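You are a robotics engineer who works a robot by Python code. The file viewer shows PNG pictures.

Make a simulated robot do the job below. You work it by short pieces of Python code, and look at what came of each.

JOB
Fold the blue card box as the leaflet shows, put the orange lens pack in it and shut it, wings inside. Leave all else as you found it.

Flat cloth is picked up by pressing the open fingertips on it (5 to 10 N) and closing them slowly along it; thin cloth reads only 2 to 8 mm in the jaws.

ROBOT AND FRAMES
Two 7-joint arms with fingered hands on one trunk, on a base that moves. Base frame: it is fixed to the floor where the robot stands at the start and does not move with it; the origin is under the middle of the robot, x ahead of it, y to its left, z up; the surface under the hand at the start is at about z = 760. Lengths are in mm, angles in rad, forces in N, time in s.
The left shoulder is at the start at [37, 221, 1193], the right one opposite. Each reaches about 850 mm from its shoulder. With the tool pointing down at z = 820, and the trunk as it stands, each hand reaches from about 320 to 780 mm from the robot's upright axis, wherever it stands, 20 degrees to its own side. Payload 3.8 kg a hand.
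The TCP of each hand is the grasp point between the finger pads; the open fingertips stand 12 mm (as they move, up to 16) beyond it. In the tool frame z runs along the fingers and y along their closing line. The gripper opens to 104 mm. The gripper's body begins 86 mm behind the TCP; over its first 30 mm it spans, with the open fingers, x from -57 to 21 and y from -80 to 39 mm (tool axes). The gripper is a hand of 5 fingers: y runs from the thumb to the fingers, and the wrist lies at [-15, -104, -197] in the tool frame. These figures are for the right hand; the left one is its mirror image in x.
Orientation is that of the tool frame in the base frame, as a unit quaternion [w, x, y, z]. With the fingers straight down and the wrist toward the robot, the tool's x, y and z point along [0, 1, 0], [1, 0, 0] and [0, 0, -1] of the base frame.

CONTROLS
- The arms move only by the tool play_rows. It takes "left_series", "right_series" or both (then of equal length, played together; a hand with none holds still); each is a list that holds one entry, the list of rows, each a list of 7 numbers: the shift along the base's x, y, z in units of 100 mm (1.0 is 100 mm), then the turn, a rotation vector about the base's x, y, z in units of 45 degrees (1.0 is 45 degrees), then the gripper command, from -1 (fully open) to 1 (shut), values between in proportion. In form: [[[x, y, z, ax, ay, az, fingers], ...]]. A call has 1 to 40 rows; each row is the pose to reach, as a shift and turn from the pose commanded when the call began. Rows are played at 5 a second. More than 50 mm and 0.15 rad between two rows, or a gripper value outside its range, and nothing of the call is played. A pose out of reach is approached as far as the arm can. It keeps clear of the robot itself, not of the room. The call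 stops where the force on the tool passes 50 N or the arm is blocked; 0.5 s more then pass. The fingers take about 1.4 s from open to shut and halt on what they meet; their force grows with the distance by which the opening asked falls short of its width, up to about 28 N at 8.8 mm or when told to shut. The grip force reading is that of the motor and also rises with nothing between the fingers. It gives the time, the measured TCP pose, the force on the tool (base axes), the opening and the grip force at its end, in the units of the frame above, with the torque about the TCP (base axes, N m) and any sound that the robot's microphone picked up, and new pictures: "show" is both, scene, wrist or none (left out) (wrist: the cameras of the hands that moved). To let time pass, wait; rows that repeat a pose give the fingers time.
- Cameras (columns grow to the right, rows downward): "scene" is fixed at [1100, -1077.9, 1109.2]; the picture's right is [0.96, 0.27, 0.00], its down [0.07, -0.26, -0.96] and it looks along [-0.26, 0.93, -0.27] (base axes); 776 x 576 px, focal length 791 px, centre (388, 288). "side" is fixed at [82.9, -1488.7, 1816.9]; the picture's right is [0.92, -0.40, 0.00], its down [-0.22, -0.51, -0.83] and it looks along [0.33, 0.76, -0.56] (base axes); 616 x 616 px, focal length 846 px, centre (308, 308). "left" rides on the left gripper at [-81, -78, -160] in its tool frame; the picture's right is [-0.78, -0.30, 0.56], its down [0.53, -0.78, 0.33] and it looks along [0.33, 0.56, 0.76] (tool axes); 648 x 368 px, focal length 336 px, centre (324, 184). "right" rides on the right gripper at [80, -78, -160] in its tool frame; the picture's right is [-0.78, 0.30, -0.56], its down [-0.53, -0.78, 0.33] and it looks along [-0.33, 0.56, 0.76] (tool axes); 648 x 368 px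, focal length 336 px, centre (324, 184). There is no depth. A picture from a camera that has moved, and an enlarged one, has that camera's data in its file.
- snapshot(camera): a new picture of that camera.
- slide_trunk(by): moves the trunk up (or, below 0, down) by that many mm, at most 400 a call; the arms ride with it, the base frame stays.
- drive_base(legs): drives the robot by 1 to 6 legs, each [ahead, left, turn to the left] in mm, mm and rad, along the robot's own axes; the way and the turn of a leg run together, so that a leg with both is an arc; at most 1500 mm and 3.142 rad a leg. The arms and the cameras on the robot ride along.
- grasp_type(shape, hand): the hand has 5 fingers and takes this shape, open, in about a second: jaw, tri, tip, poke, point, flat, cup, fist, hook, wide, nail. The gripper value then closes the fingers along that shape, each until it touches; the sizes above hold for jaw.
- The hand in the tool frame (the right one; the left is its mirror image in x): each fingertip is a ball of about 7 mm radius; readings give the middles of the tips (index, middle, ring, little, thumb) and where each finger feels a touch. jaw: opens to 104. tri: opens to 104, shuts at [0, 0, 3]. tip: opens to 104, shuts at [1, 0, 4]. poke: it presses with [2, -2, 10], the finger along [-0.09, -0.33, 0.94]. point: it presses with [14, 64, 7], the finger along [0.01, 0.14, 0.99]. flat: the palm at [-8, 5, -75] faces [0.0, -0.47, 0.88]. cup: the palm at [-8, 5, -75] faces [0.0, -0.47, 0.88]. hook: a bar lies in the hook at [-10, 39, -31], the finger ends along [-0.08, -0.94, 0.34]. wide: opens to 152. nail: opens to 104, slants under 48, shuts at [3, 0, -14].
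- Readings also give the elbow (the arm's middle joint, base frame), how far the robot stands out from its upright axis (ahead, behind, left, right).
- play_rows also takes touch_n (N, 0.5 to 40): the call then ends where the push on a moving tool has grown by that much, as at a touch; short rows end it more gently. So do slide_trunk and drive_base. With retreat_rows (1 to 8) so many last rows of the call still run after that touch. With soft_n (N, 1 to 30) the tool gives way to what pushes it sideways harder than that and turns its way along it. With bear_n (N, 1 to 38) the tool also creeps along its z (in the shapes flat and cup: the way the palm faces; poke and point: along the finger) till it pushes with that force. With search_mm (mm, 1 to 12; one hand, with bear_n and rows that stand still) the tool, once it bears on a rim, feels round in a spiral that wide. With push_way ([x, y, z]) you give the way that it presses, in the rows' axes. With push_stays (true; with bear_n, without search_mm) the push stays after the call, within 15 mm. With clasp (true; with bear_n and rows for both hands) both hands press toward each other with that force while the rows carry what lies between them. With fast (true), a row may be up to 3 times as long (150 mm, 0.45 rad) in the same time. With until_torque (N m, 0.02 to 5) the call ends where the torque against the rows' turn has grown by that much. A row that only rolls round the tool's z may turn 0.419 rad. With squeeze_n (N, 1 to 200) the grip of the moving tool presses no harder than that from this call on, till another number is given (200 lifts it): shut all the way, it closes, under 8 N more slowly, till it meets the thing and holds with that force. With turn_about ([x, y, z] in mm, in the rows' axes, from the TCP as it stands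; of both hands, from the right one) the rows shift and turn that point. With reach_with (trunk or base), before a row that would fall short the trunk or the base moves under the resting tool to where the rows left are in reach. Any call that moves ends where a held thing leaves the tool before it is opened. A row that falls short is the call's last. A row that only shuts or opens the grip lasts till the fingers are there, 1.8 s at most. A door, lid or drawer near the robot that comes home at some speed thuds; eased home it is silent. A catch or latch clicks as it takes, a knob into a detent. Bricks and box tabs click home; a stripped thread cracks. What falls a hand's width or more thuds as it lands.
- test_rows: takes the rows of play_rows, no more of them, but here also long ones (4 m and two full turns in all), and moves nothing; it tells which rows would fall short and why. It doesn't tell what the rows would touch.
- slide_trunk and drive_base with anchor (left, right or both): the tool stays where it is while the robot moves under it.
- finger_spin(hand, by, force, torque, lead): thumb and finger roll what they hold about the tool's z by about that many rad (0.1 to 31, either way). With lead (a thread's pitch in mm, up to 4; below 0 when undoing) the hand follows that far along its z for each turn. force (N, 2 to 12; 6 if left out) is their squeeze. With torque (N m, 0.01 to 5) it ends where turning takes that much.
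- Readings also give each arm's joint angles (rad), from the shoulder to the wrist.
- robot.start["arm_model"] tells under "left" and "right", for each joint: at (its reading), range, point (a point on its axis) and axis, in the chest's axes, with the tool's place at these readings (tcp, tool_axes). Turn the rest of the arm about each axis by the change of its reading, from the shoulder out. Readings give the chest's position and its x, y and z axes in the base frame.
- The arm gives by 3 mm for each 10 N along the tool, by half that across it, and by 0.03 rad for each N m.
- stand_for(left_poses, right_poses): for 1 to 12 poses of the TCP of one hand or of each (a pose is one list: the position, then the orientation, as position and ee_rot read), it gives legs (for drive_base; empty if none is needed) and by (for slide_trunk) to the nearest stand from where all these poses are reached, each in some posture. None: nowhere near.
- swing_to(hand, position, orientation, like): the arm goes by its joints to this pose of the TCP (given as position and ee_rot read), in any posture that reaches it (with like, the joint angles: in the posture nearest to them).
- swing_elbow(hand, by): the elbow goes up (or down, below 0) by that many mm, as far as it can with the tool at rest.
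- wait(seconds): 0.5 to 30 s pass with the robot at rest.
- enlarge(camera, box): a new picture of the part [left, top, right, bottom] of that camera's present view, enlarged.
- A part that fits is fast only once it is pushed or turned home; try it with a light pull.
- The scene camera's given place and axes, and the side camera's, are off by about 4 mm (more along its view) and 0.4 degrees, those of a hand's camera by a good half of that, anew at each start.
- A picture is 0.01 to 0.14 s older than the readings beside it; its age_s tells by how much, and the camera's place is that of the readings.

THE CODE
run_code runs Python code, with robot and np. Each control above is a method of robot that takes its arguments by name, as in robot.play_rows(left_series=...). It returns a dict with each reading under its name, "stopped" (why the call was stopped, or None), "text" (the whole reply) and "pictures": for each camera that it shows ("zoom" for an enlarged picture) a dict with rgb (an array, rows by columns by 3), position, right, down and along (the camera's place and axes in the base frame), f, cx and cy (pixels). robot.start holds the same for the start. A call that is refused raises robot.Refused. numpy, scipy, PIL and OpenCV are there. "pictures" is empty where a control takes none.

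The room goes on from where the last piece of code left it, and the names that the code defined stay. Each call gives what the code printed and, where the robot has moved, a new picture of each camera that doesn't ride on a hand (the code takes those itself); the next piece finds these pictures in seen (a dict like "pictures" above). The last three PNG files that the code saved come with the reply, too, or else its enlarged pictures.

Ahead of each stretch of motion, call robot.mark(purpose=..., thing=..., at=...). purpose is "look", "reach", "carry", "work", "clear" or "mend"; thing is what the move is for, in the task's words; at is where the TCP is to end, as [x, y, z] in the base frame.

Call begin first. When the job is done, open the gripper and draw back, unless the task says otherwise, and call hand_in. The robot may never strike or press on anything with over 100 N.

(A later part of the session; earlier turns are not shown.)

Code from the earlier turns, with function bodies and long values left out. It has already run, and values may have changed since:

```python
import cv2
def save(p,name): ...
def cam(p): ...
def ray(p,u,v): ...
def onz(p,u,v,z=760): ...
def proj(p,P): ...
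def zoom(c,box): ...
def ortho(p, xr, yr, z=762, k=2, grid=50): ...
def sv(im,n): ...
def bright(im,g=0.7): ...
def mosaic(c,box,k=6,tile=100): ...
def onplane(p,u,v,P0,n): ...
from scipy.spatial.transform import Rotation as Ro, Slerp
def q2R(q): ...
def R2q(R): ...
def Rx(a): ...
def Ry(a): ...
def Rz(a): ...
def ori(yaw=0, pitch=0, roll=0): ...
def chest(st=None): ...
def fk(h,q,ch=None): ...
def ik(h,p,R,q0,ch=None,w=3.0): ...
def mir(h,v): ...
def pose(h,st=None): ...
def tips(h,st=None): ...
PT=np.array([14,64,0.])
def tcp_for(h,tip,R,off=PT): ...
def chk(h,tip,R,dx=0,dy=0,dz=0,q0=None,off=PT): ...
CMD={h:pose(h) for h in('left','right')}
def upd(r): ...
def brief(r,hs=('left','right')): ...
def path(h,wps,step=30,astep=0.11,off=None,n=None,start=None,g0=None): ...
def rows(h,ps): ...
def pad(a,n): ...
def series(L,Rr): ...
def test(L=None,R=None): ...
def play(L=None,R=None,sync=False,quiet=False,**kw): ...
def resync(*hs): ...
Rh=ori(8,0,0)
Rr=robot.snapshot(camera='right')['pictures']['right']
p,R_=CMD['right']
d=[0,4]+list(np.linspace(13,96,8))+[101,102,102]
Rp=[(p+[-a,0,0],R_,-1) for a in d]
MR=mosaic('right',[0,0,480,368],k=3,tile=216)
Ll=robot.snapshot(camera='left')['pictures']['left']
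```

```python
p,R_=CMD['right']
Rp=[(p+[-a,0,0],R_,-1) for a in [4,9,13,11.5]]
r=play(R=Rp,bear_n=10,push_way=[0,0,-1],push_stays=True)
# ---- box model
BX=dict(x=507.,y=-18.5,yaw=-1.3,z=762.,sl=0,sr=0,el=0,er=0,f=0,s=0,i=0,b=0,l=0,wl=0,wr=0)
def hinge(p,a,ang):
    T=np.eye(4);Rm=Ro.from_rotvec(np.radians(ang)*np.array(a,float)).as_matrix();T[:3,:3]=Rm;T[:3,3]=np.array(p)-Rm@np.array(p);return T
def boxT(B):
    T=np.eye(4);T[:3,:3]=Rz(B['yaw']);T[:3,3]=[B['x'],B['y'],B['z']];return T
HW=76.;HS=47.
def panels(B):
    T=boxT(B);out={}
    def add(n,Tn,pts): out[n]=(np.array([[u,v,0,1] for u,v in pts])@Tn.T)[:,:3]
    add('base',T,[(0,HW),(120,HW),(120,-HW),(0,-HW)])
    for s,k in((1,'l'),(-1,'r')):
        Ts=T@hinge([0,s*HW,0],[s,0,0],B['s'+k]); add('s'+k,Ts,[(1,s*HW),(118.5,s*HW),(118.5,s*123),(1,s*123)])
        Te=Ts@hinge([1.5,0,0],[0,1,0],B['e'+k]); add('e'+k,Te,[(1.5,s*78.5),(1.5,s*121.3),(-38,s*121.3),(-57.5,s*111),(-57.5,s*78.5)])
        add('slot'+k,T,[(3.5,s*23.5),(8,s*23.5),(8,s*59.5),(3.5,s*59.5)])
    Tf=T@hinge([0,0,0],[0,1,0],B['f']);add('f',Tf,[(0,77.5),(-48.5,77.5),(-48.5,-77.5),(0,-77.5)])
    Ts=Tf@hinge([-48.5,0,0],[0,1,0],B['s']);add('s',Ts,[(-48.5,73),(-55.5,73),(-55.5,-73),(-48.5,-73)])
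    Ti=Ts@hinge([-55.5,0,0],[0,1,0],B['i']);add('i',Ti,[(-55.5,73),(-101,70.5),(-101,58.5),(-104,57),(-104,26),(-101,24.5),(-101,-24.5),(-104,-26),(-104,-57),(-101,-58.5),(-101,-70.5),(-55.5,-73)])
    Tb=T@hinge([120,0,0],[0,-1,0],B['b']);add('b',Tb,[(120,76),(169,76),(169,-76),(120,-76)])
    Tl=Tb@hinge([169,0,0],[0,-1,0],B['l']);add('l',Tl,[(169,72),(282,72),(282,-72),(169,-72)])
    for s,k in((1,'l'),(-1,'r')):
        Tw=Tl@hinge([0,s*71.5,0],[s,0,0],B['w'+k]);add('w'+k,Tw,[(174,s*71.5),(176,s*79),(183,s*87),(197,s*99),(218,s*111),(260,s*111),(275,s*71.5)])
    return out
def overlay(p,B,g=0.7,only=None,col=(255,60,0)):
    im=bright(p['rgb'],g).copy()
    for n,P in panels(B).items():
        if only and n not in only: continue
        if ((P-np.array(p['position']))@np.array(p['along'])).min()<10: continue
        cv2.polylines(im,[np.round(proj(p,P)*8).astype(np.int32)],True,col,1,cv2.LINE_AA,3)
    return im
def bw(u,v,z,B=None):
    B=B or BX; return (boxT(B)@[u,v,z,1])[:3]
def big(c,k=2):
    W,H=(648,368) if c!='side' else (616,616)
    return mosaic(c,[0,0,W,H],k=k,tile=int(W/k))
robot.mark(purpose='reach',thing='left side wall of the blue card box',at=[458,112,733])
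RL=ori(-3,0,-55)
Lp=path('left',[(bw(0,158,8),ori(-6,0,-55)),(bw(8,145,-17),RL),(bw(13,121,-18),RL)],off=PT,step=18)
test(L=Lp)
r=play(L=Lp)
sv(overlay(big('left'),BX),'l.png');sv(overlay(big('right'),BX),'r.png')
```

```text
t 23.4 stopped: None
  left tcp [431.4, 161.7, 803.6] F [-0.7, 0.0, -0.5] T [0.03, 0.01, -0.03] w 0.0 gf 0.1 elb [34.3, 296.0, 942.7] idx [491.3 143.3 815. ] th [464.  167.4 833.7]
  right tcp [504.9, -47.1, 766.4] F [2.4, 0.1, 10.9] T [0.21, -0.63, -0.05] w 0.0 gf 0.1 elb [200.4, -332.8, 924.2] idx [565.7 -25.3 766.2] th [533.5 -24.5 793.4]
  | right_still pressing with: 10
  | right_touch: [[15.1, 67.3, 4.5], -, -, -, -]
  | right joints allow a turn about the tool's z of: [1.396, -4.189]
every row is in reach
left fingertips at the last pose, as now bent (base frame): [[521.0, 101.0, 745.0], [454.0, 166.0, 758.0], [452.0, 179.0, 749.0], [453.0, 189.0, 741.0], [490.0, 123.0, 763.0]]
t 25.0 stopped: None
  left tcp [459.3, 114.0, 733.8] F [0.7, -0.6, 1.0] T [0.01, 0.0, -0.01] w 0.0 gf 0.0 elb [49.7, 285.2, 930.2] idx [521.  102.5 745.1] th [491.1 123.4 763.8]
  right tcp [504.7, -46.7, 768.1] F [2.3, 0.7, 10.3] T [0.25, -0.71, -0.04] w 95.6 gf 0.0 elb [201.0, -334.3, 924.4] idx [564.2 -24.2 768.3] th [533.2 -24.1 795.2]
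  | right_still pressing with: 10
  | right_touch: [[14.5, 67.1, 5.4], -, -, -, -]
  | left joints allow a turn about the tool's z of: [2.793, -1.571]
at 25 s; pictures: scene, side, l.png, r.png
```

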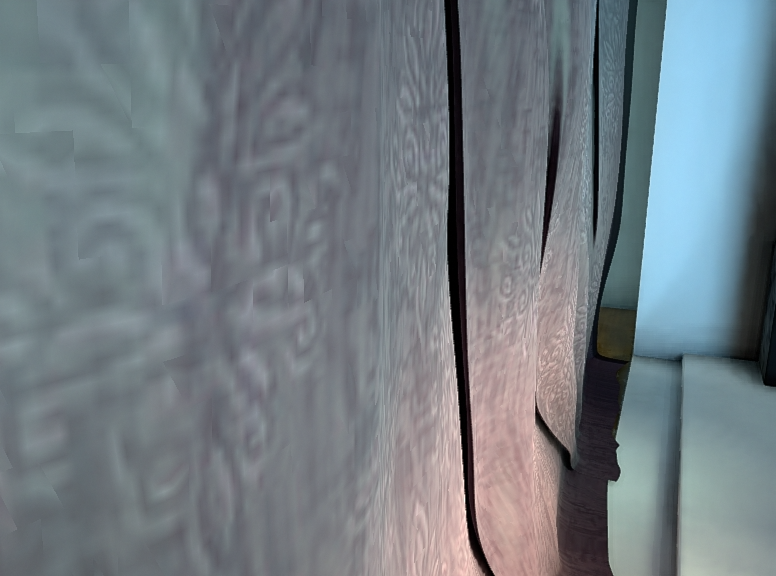

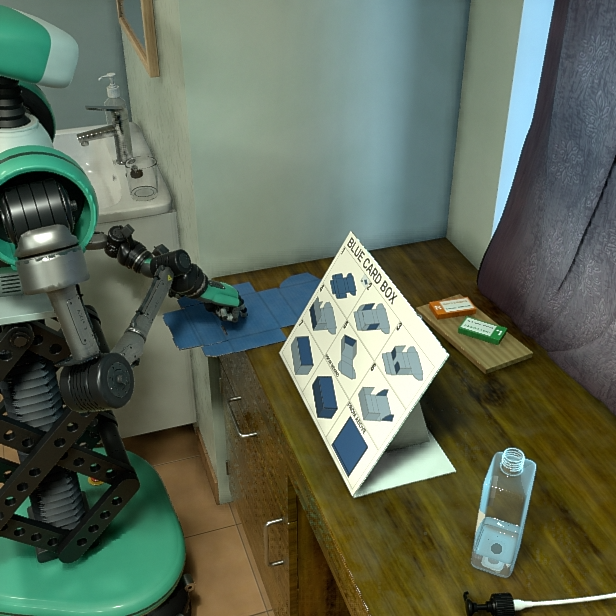

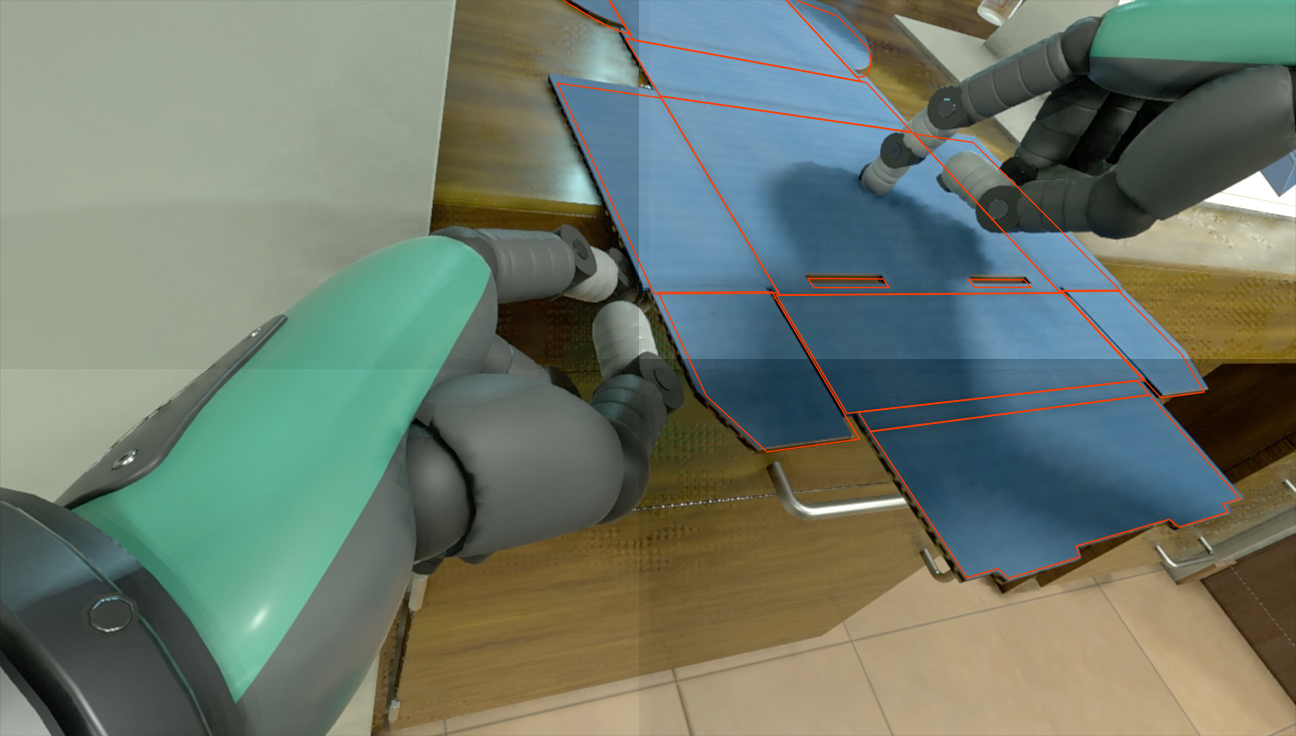

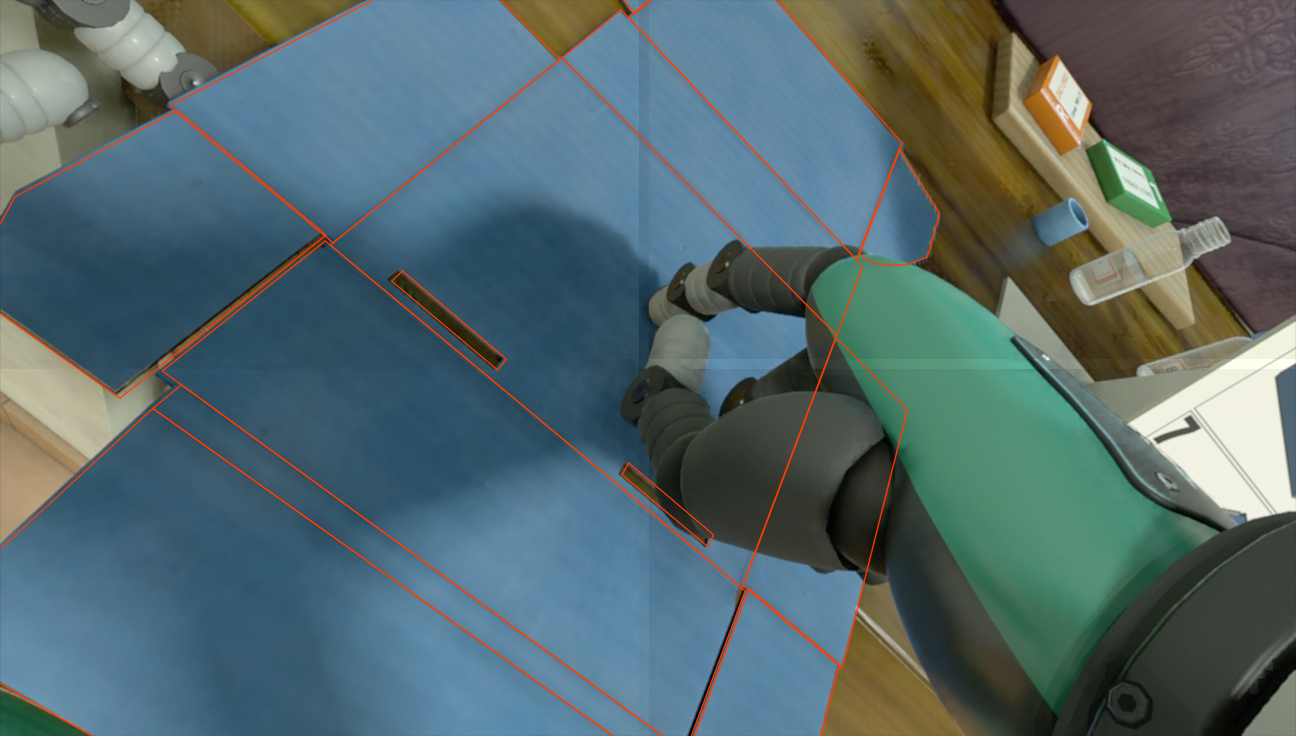

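```python
def side_tip(s,th,rho,u=13,B=None,offn=8.3):
    t=np.radians(th); return bw(u,s*(HW+rho*np.cos(t)+offn*np.sin(t)),rho*np.sin(t)-offn*np.cos(t),B)
robot.mark(purpose='work',thing='left side wall of the blue card box',at=[458,55,785])
Lp=path('left',[(side_tip(1,th,rho),RL) for th,rho in[(0,43),(15,41),(30,39),(50,37),(70,36)]],off=PT,step=7)
r=play(L=Lp)
BX['sl']=70
sv(overlay(big('left'),BX),'l.png');sv(overlay(big('right'),BX),'r.png')
```

```text
t 27.3 stopped: None
  left tcp [458.2, 88.4, 782.7] F [-0.6, 2.8, -2.9] T [0.04, 0.14, 0.2] w 0.0 gf 0.1 elb [39.2, 281.5, 935.1] idx [521.8  77.4 795.7] th [490.1  98.  812.6]
  right tcp [503.8, -48.2, 768.9] F [1.3, -1.9, 11.2] T [0.25, -0.71, -0.1] w 0.0 gf 0.1 elb [199.1, -335.4, 922.0] idx [563.2 -27.4 767.5] th [532.5 -25.7 795.9]
  | left_touch: [[-19.2, 70.2, 4.4], -, -, -, -]
  | right_still pressing with: 10
  | right_touch: [[15.3, 65.6, 6.1], -, -, -, -]
  | left joints allow a turn about the tool's z of: [3.142, -1.047]
at 27 s; pictures: scene, side, l.png, r.png
```

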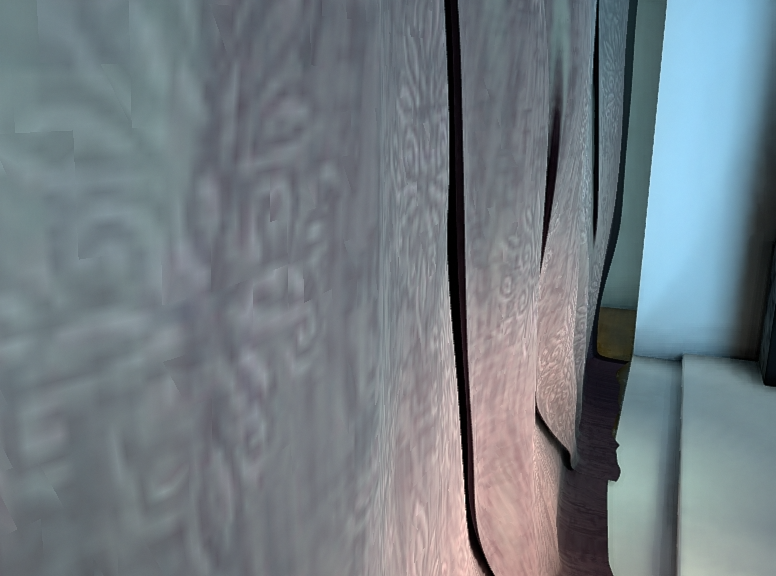

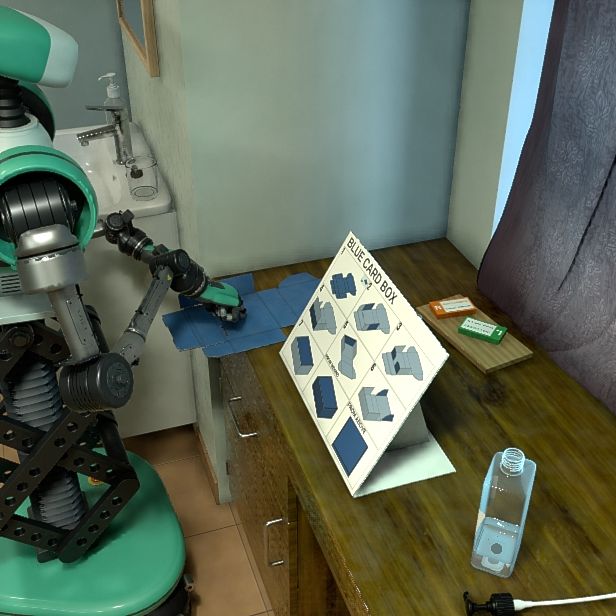

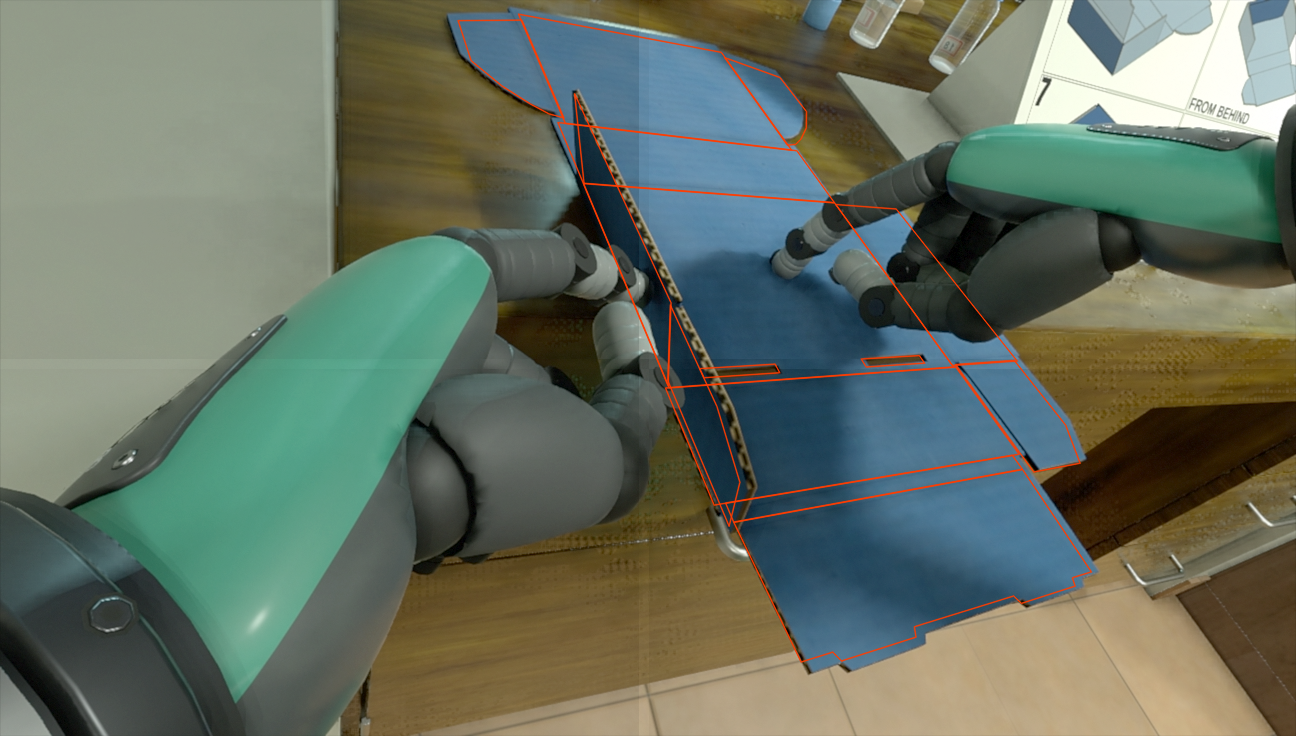

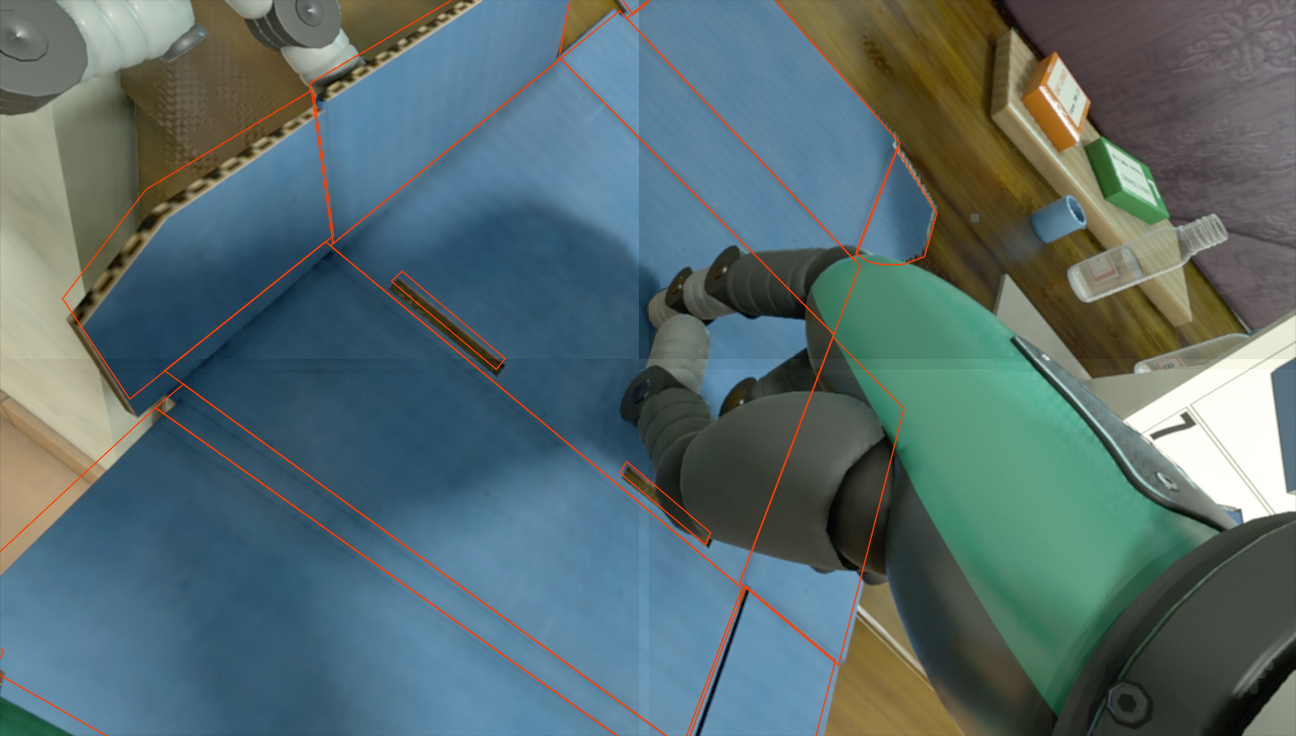

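```python
Lp=path('left',[(side_tip(1,th,rho),RL) for th,rho in[(90,36),(105,36),(120,36)]],off=PT,step=7)
r=play(L=Lp)
BX['sl']=118
A=big('left');Bq=big('right')
sv(overlay(A,BX),'l.png');sv(overlay(Bq,BX),'r.png')
Lp=path('left',[(side_tip(1,th,rho),RL) for th,rho in[(100,36),(78,37)]],off=PT,step=9)
r=play(L=Lp)
BX['sl']=80
Cq=big('right');sv(overlay(Cq,BX),'r2.png')
```

```text
t 29.0 stopped: None
  left tcp [457.9, 57.7, 787.7] F [-0.2, 1.9, 1.1] T [-0.03, -0.04, 0.16] w 0.0 gf 0.0 elb [40.4, 281.8, 935.5] idx [521.4  46.7 801.3] th [489.5  67.4 817.8]
  right tcp [504.6, -47.2, 768.1] F [1.0, -1.6, 9.9] T [0.23, -0.63, -0.1] w 96.2 gf 0.0 elb [200.6, -334.2, 926.5] idx [564.3 -25.6 769.2] th [533.3 -24.7 795.1]
  | left_touch: [[-18.6, 66.4, 4.4], -, -, -, -]
  | right_still pressing with: 10
  | right_touch: [[15.9, 66.7, 5.4], -, -, -, -]
  | left joints allow a turn about the tool's z of: [3.142, -0.873]
t 30.1 stopped: None
  left tcp [458.3, 84.2, 786.6] F [0.3, 1.2, -0.2] T [-0.02, 0.01, 0.08] w 96.0 gf 0.1 elb [40.1, 294.6, 938.1] idx [517.1  73.6 796.8] th [490.1  93.7 816.6]
  right tcp [504.2, -47.3, 768.3] F [-0.2, -1.9, 10.1] T [0.22, -0.64, -0.12] w 0.0 gf 0.2 elb [200.9, -335.4, 928.0] idx [564.5 -24.8 768.6] th [532.9 -24.8 795.3]
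  | left_touch: [[-18.3, 65.8, 5.6], -, -, -, -]
  | right_still pressing with: 10
  | right_touch: [[15.4, 66.1, 4.9], -, -, -, -]
  | left joints allow a turn about the tool's z of: [3.142, -1.222]
at 30 s; pictures: scene, side, l.png, r.png, r2.png
```

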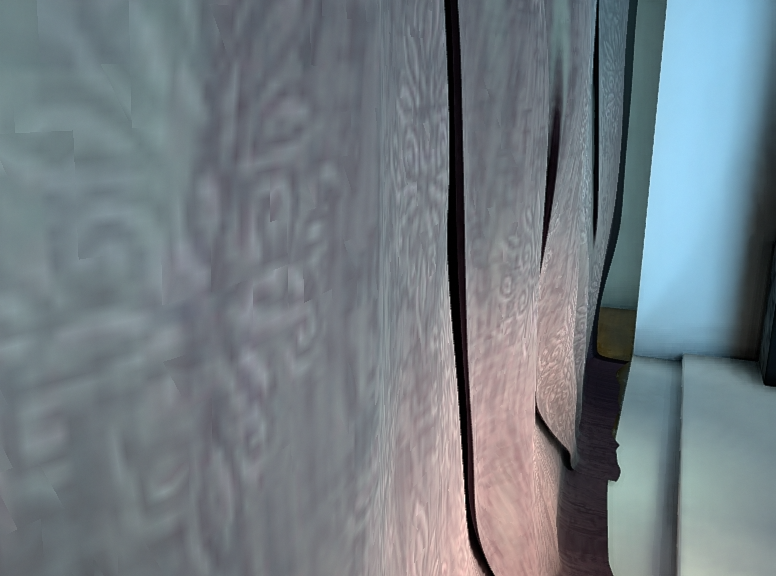

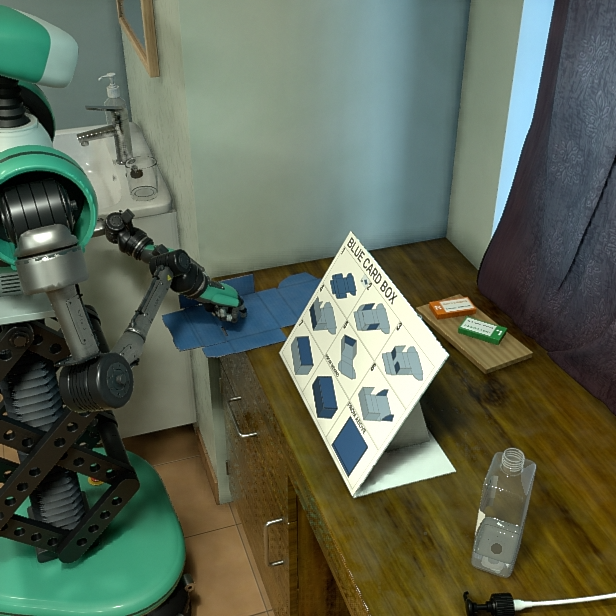

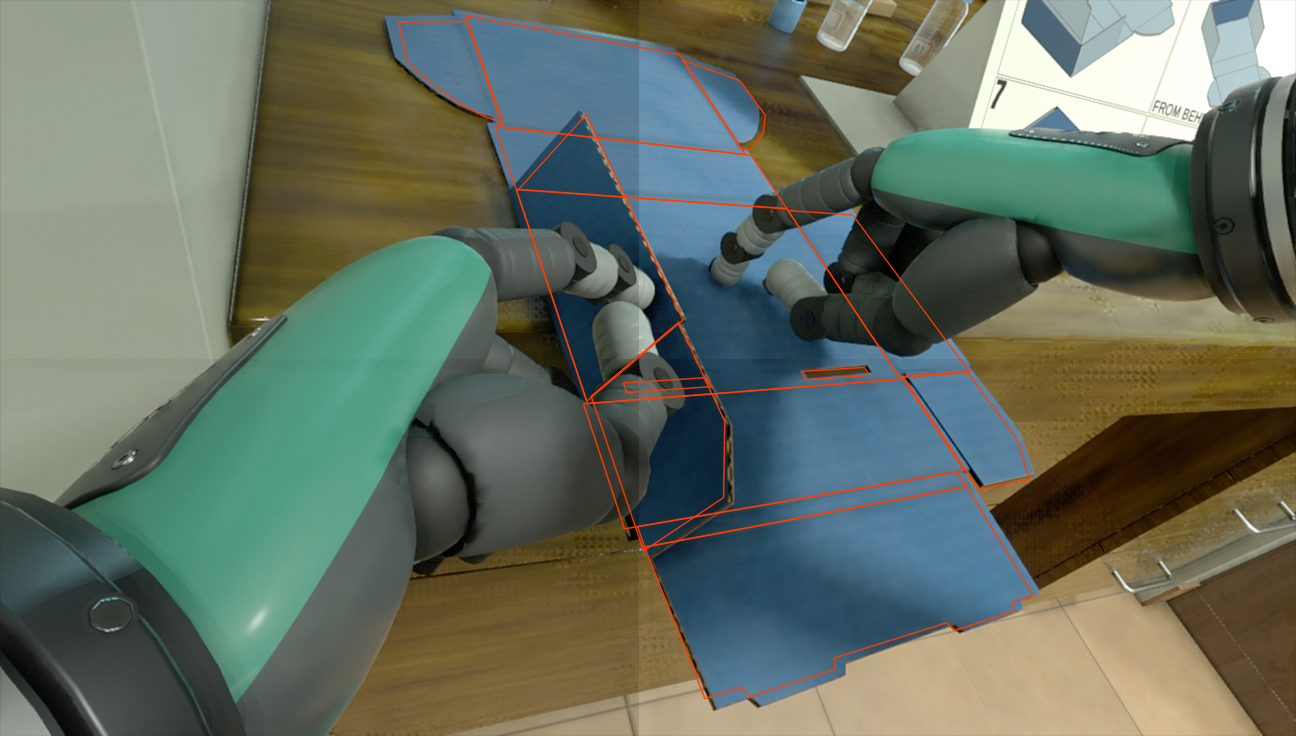

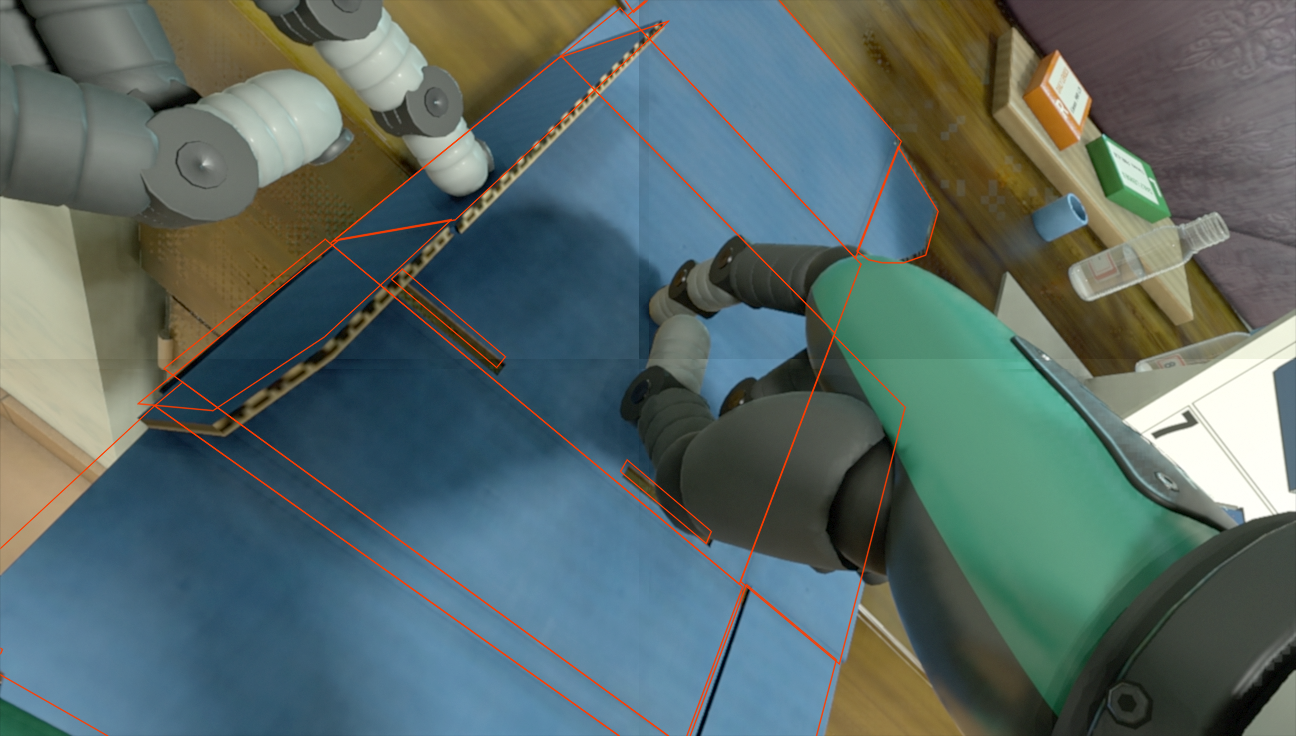

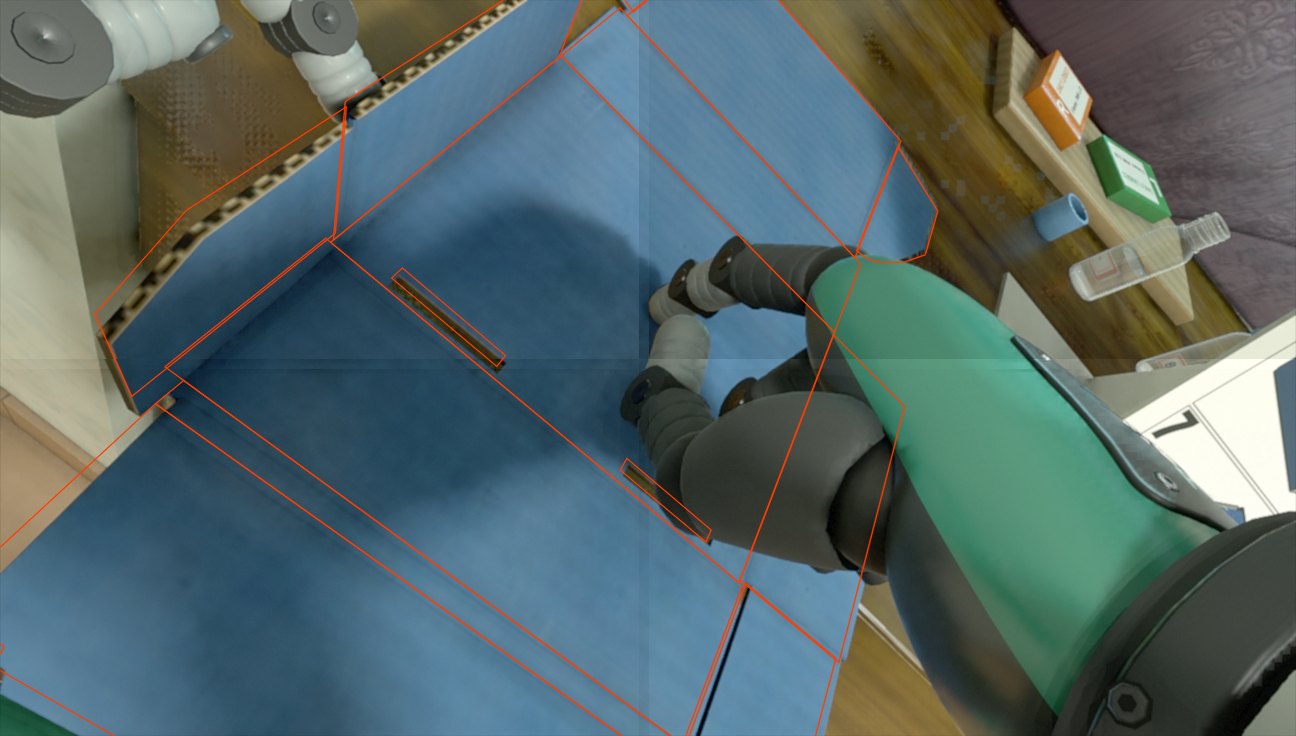

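```python
Lp=path('left',[(side_tip(1,th,rho),RL) for th,rho in[(62,38),(45,39)]],off=PT,step=9)
r=play(L=Lp)
BX['sl']=55
A=big('left');Cq=big('right');sv(overlay(A,BX),'l.png');sv(overlay(Cq,BX),'r2.png')
```

```text
t 31.5 stopped: None
  left tcp [457.4, 101.4, 774.0] F [-0.3, -0.5, -0.7] T [-0.01, 0.0, 0.0] w 0.0 gf 0.1 elb [43.9, 299.7, 939.6] idx [520.4  90.  785.7] th [489.2 110.8 804. ]
  right tcp [504.4, -47.1, 768.5] F [-0.1, -1.3, 10.4] T [0.23, -0.63, -0.13] w 0.0 gf 0.0 elb [199.2, -333.6, 923.4] idx [564.5 -24.5 768.6] th [533.1 -24.6 795.5]
  | right_still pressing with: 10
  | right_touch: [[15.0, 66.7, 4.7], -, -, -, -]
  | left joints allow a turn about the tool's z of: [2.967, -1.571]
at 31 s; pictures: scene, side, l.png, r2.png
```

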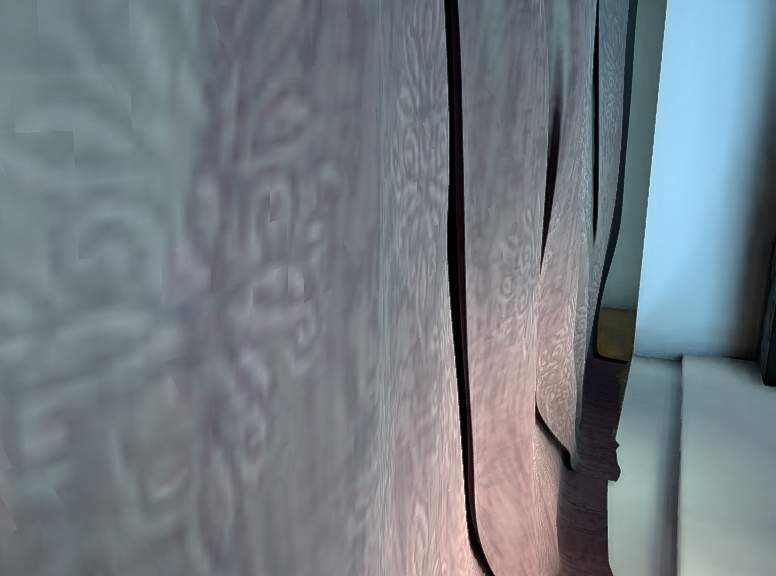

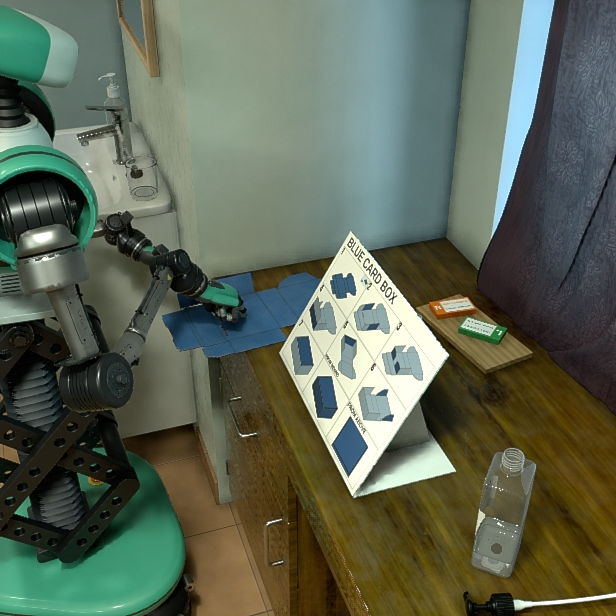

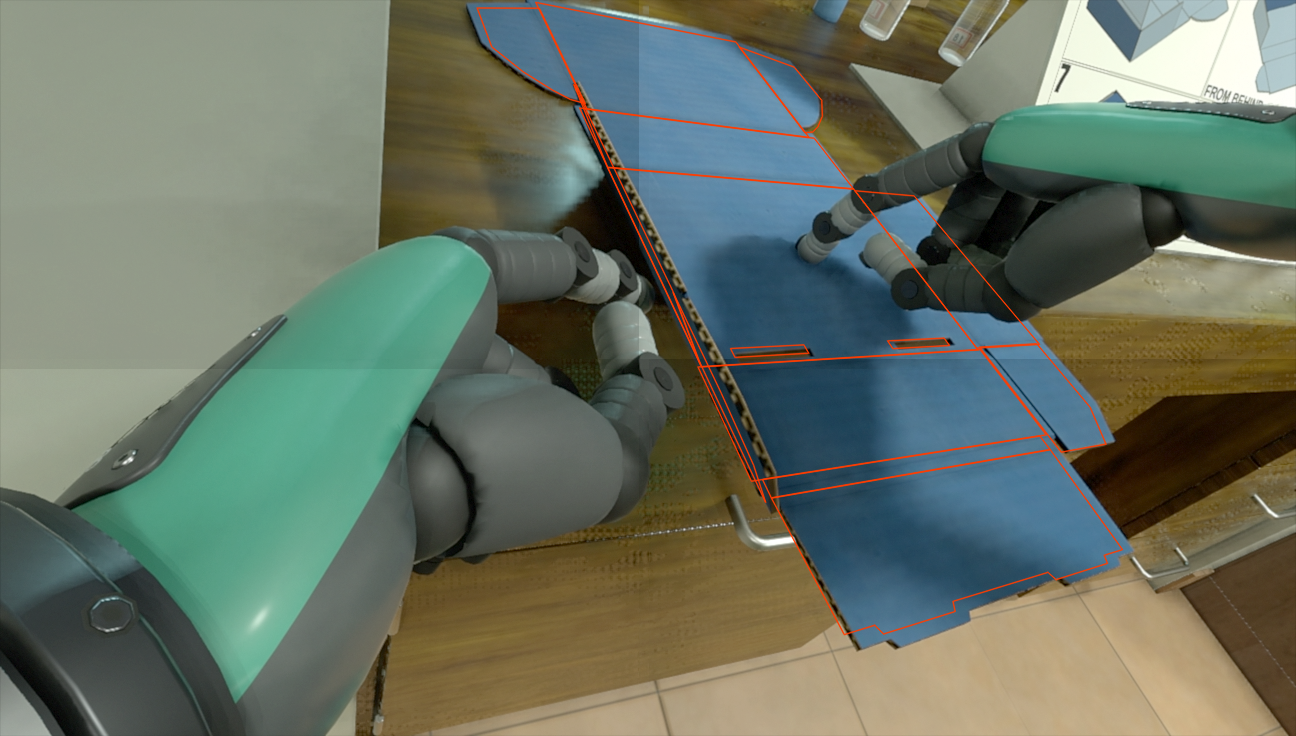

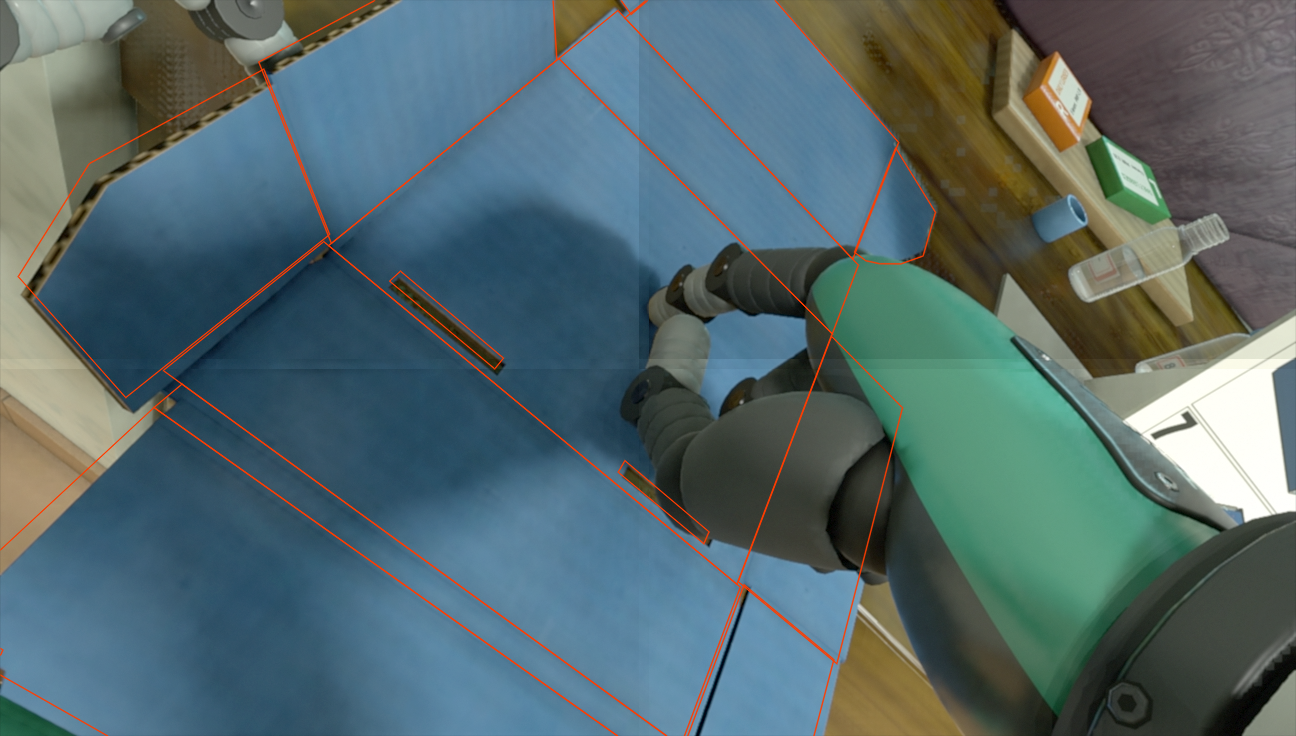

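```python
BX.update(x=506.,y=-19.5,yaw=-0.7)
RL2=ori(-3,0,-48)
Lp=path('left',[(side_tip(1,th,rho),R_) for th,rho,R_ in[(65,37,RL),(90,36,RL),(115,36,RL),(135,36,ori(-3,0,-51)),(156,36,RL2)]],off=PT,step=10)
test(L=Lp)
r=play(L=Lp)
BX['sl']=155
A=big('left');Bq=big('right');sv(overlay(Bq,BX),'r.png')
Lp=path('left',[(side_tip(1,th,rho),R_) for th,rho,R_ in[(135,36,RL2),(110,37,RL2),(90,38,RL2),(68,39,RL2)]],off=PT,step=11)
r=play(L=Lp)
BX['sl']=85
A=big('left');Cq=big('right');sv(overlay(A,BX),'l.png');sv(overlay(Cq,BX),'r2.png')
```

```text
every row is in reach
left fingertips at the last pose, as now bent (base frame): [[518.0, 26.0, 785.0], [451.0, 89.0, 806.0], [449.0, 103.0, 798.0], [449.0, 114.0, 792.0], [487.0, 45.0, 806.0]]
  ! left off by [2.3 2.5 5.3]
t 33.5 stopped: None
  left tcp [458.4, 42.0, 779.1] F [-2.9, 8.5, 6.0] T [-0.13, -0.45, 0.56] w 96.0 gf 0.1 elb [44.7, 284.9, 934.7] idx [522.4  31.7 791.4] th [489.5  48.4 810.6]
  right tcp [502.9, -48.7, 768.3] F [0.2, -4.3, 9.4] T [0.22, -0.67, -0.23] w 96.1 gf 0.0 elb [201.5, -336.7, 925.3] idx [563.5 -27.  767.9] th [531.7 -26.2 795.2]
  | left_touch: [[-11.1, 70.3, 3.6], -, -, -, -]
  | right_still pressing with: 10
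  | right_touch: [[15.0, 67.0, 4.9], -, -, -, -]
  | left joints allow a turn about the tool's z of: [3.491, -0.524]
t 35.2 stopped: None
  left tcp [454.8, 90.4, 786.3] F [-0.1, -0.2, 0.4] T [-0.01, 0.02, -0.04] w 0.2 gf 0.1 elb [41.5, 321.7, 949.5] idx [517.2  77.6 797. ] th [486.5  96.1 817.4]
  right tcp [504.9, -47.9, 766.9] F [1.0, -3.2, 9.2] T [0.19, -0.6, -0.24] w 96.1 gf 0.1 elb [201.5, -336.7, 925.3] idx [566.1 -25.4 768.3] th [533.7 -25.4 793.8]
  | right_still pressing with: 10
  | right_touch: [[15.8, 67.5, 4.7], -, -, -, -]
  | left joints allow a turn about the tool's z of: [3.316, -1.047]
at 35 s; pictures: scene, side, r.png, l.png, r2.png
```

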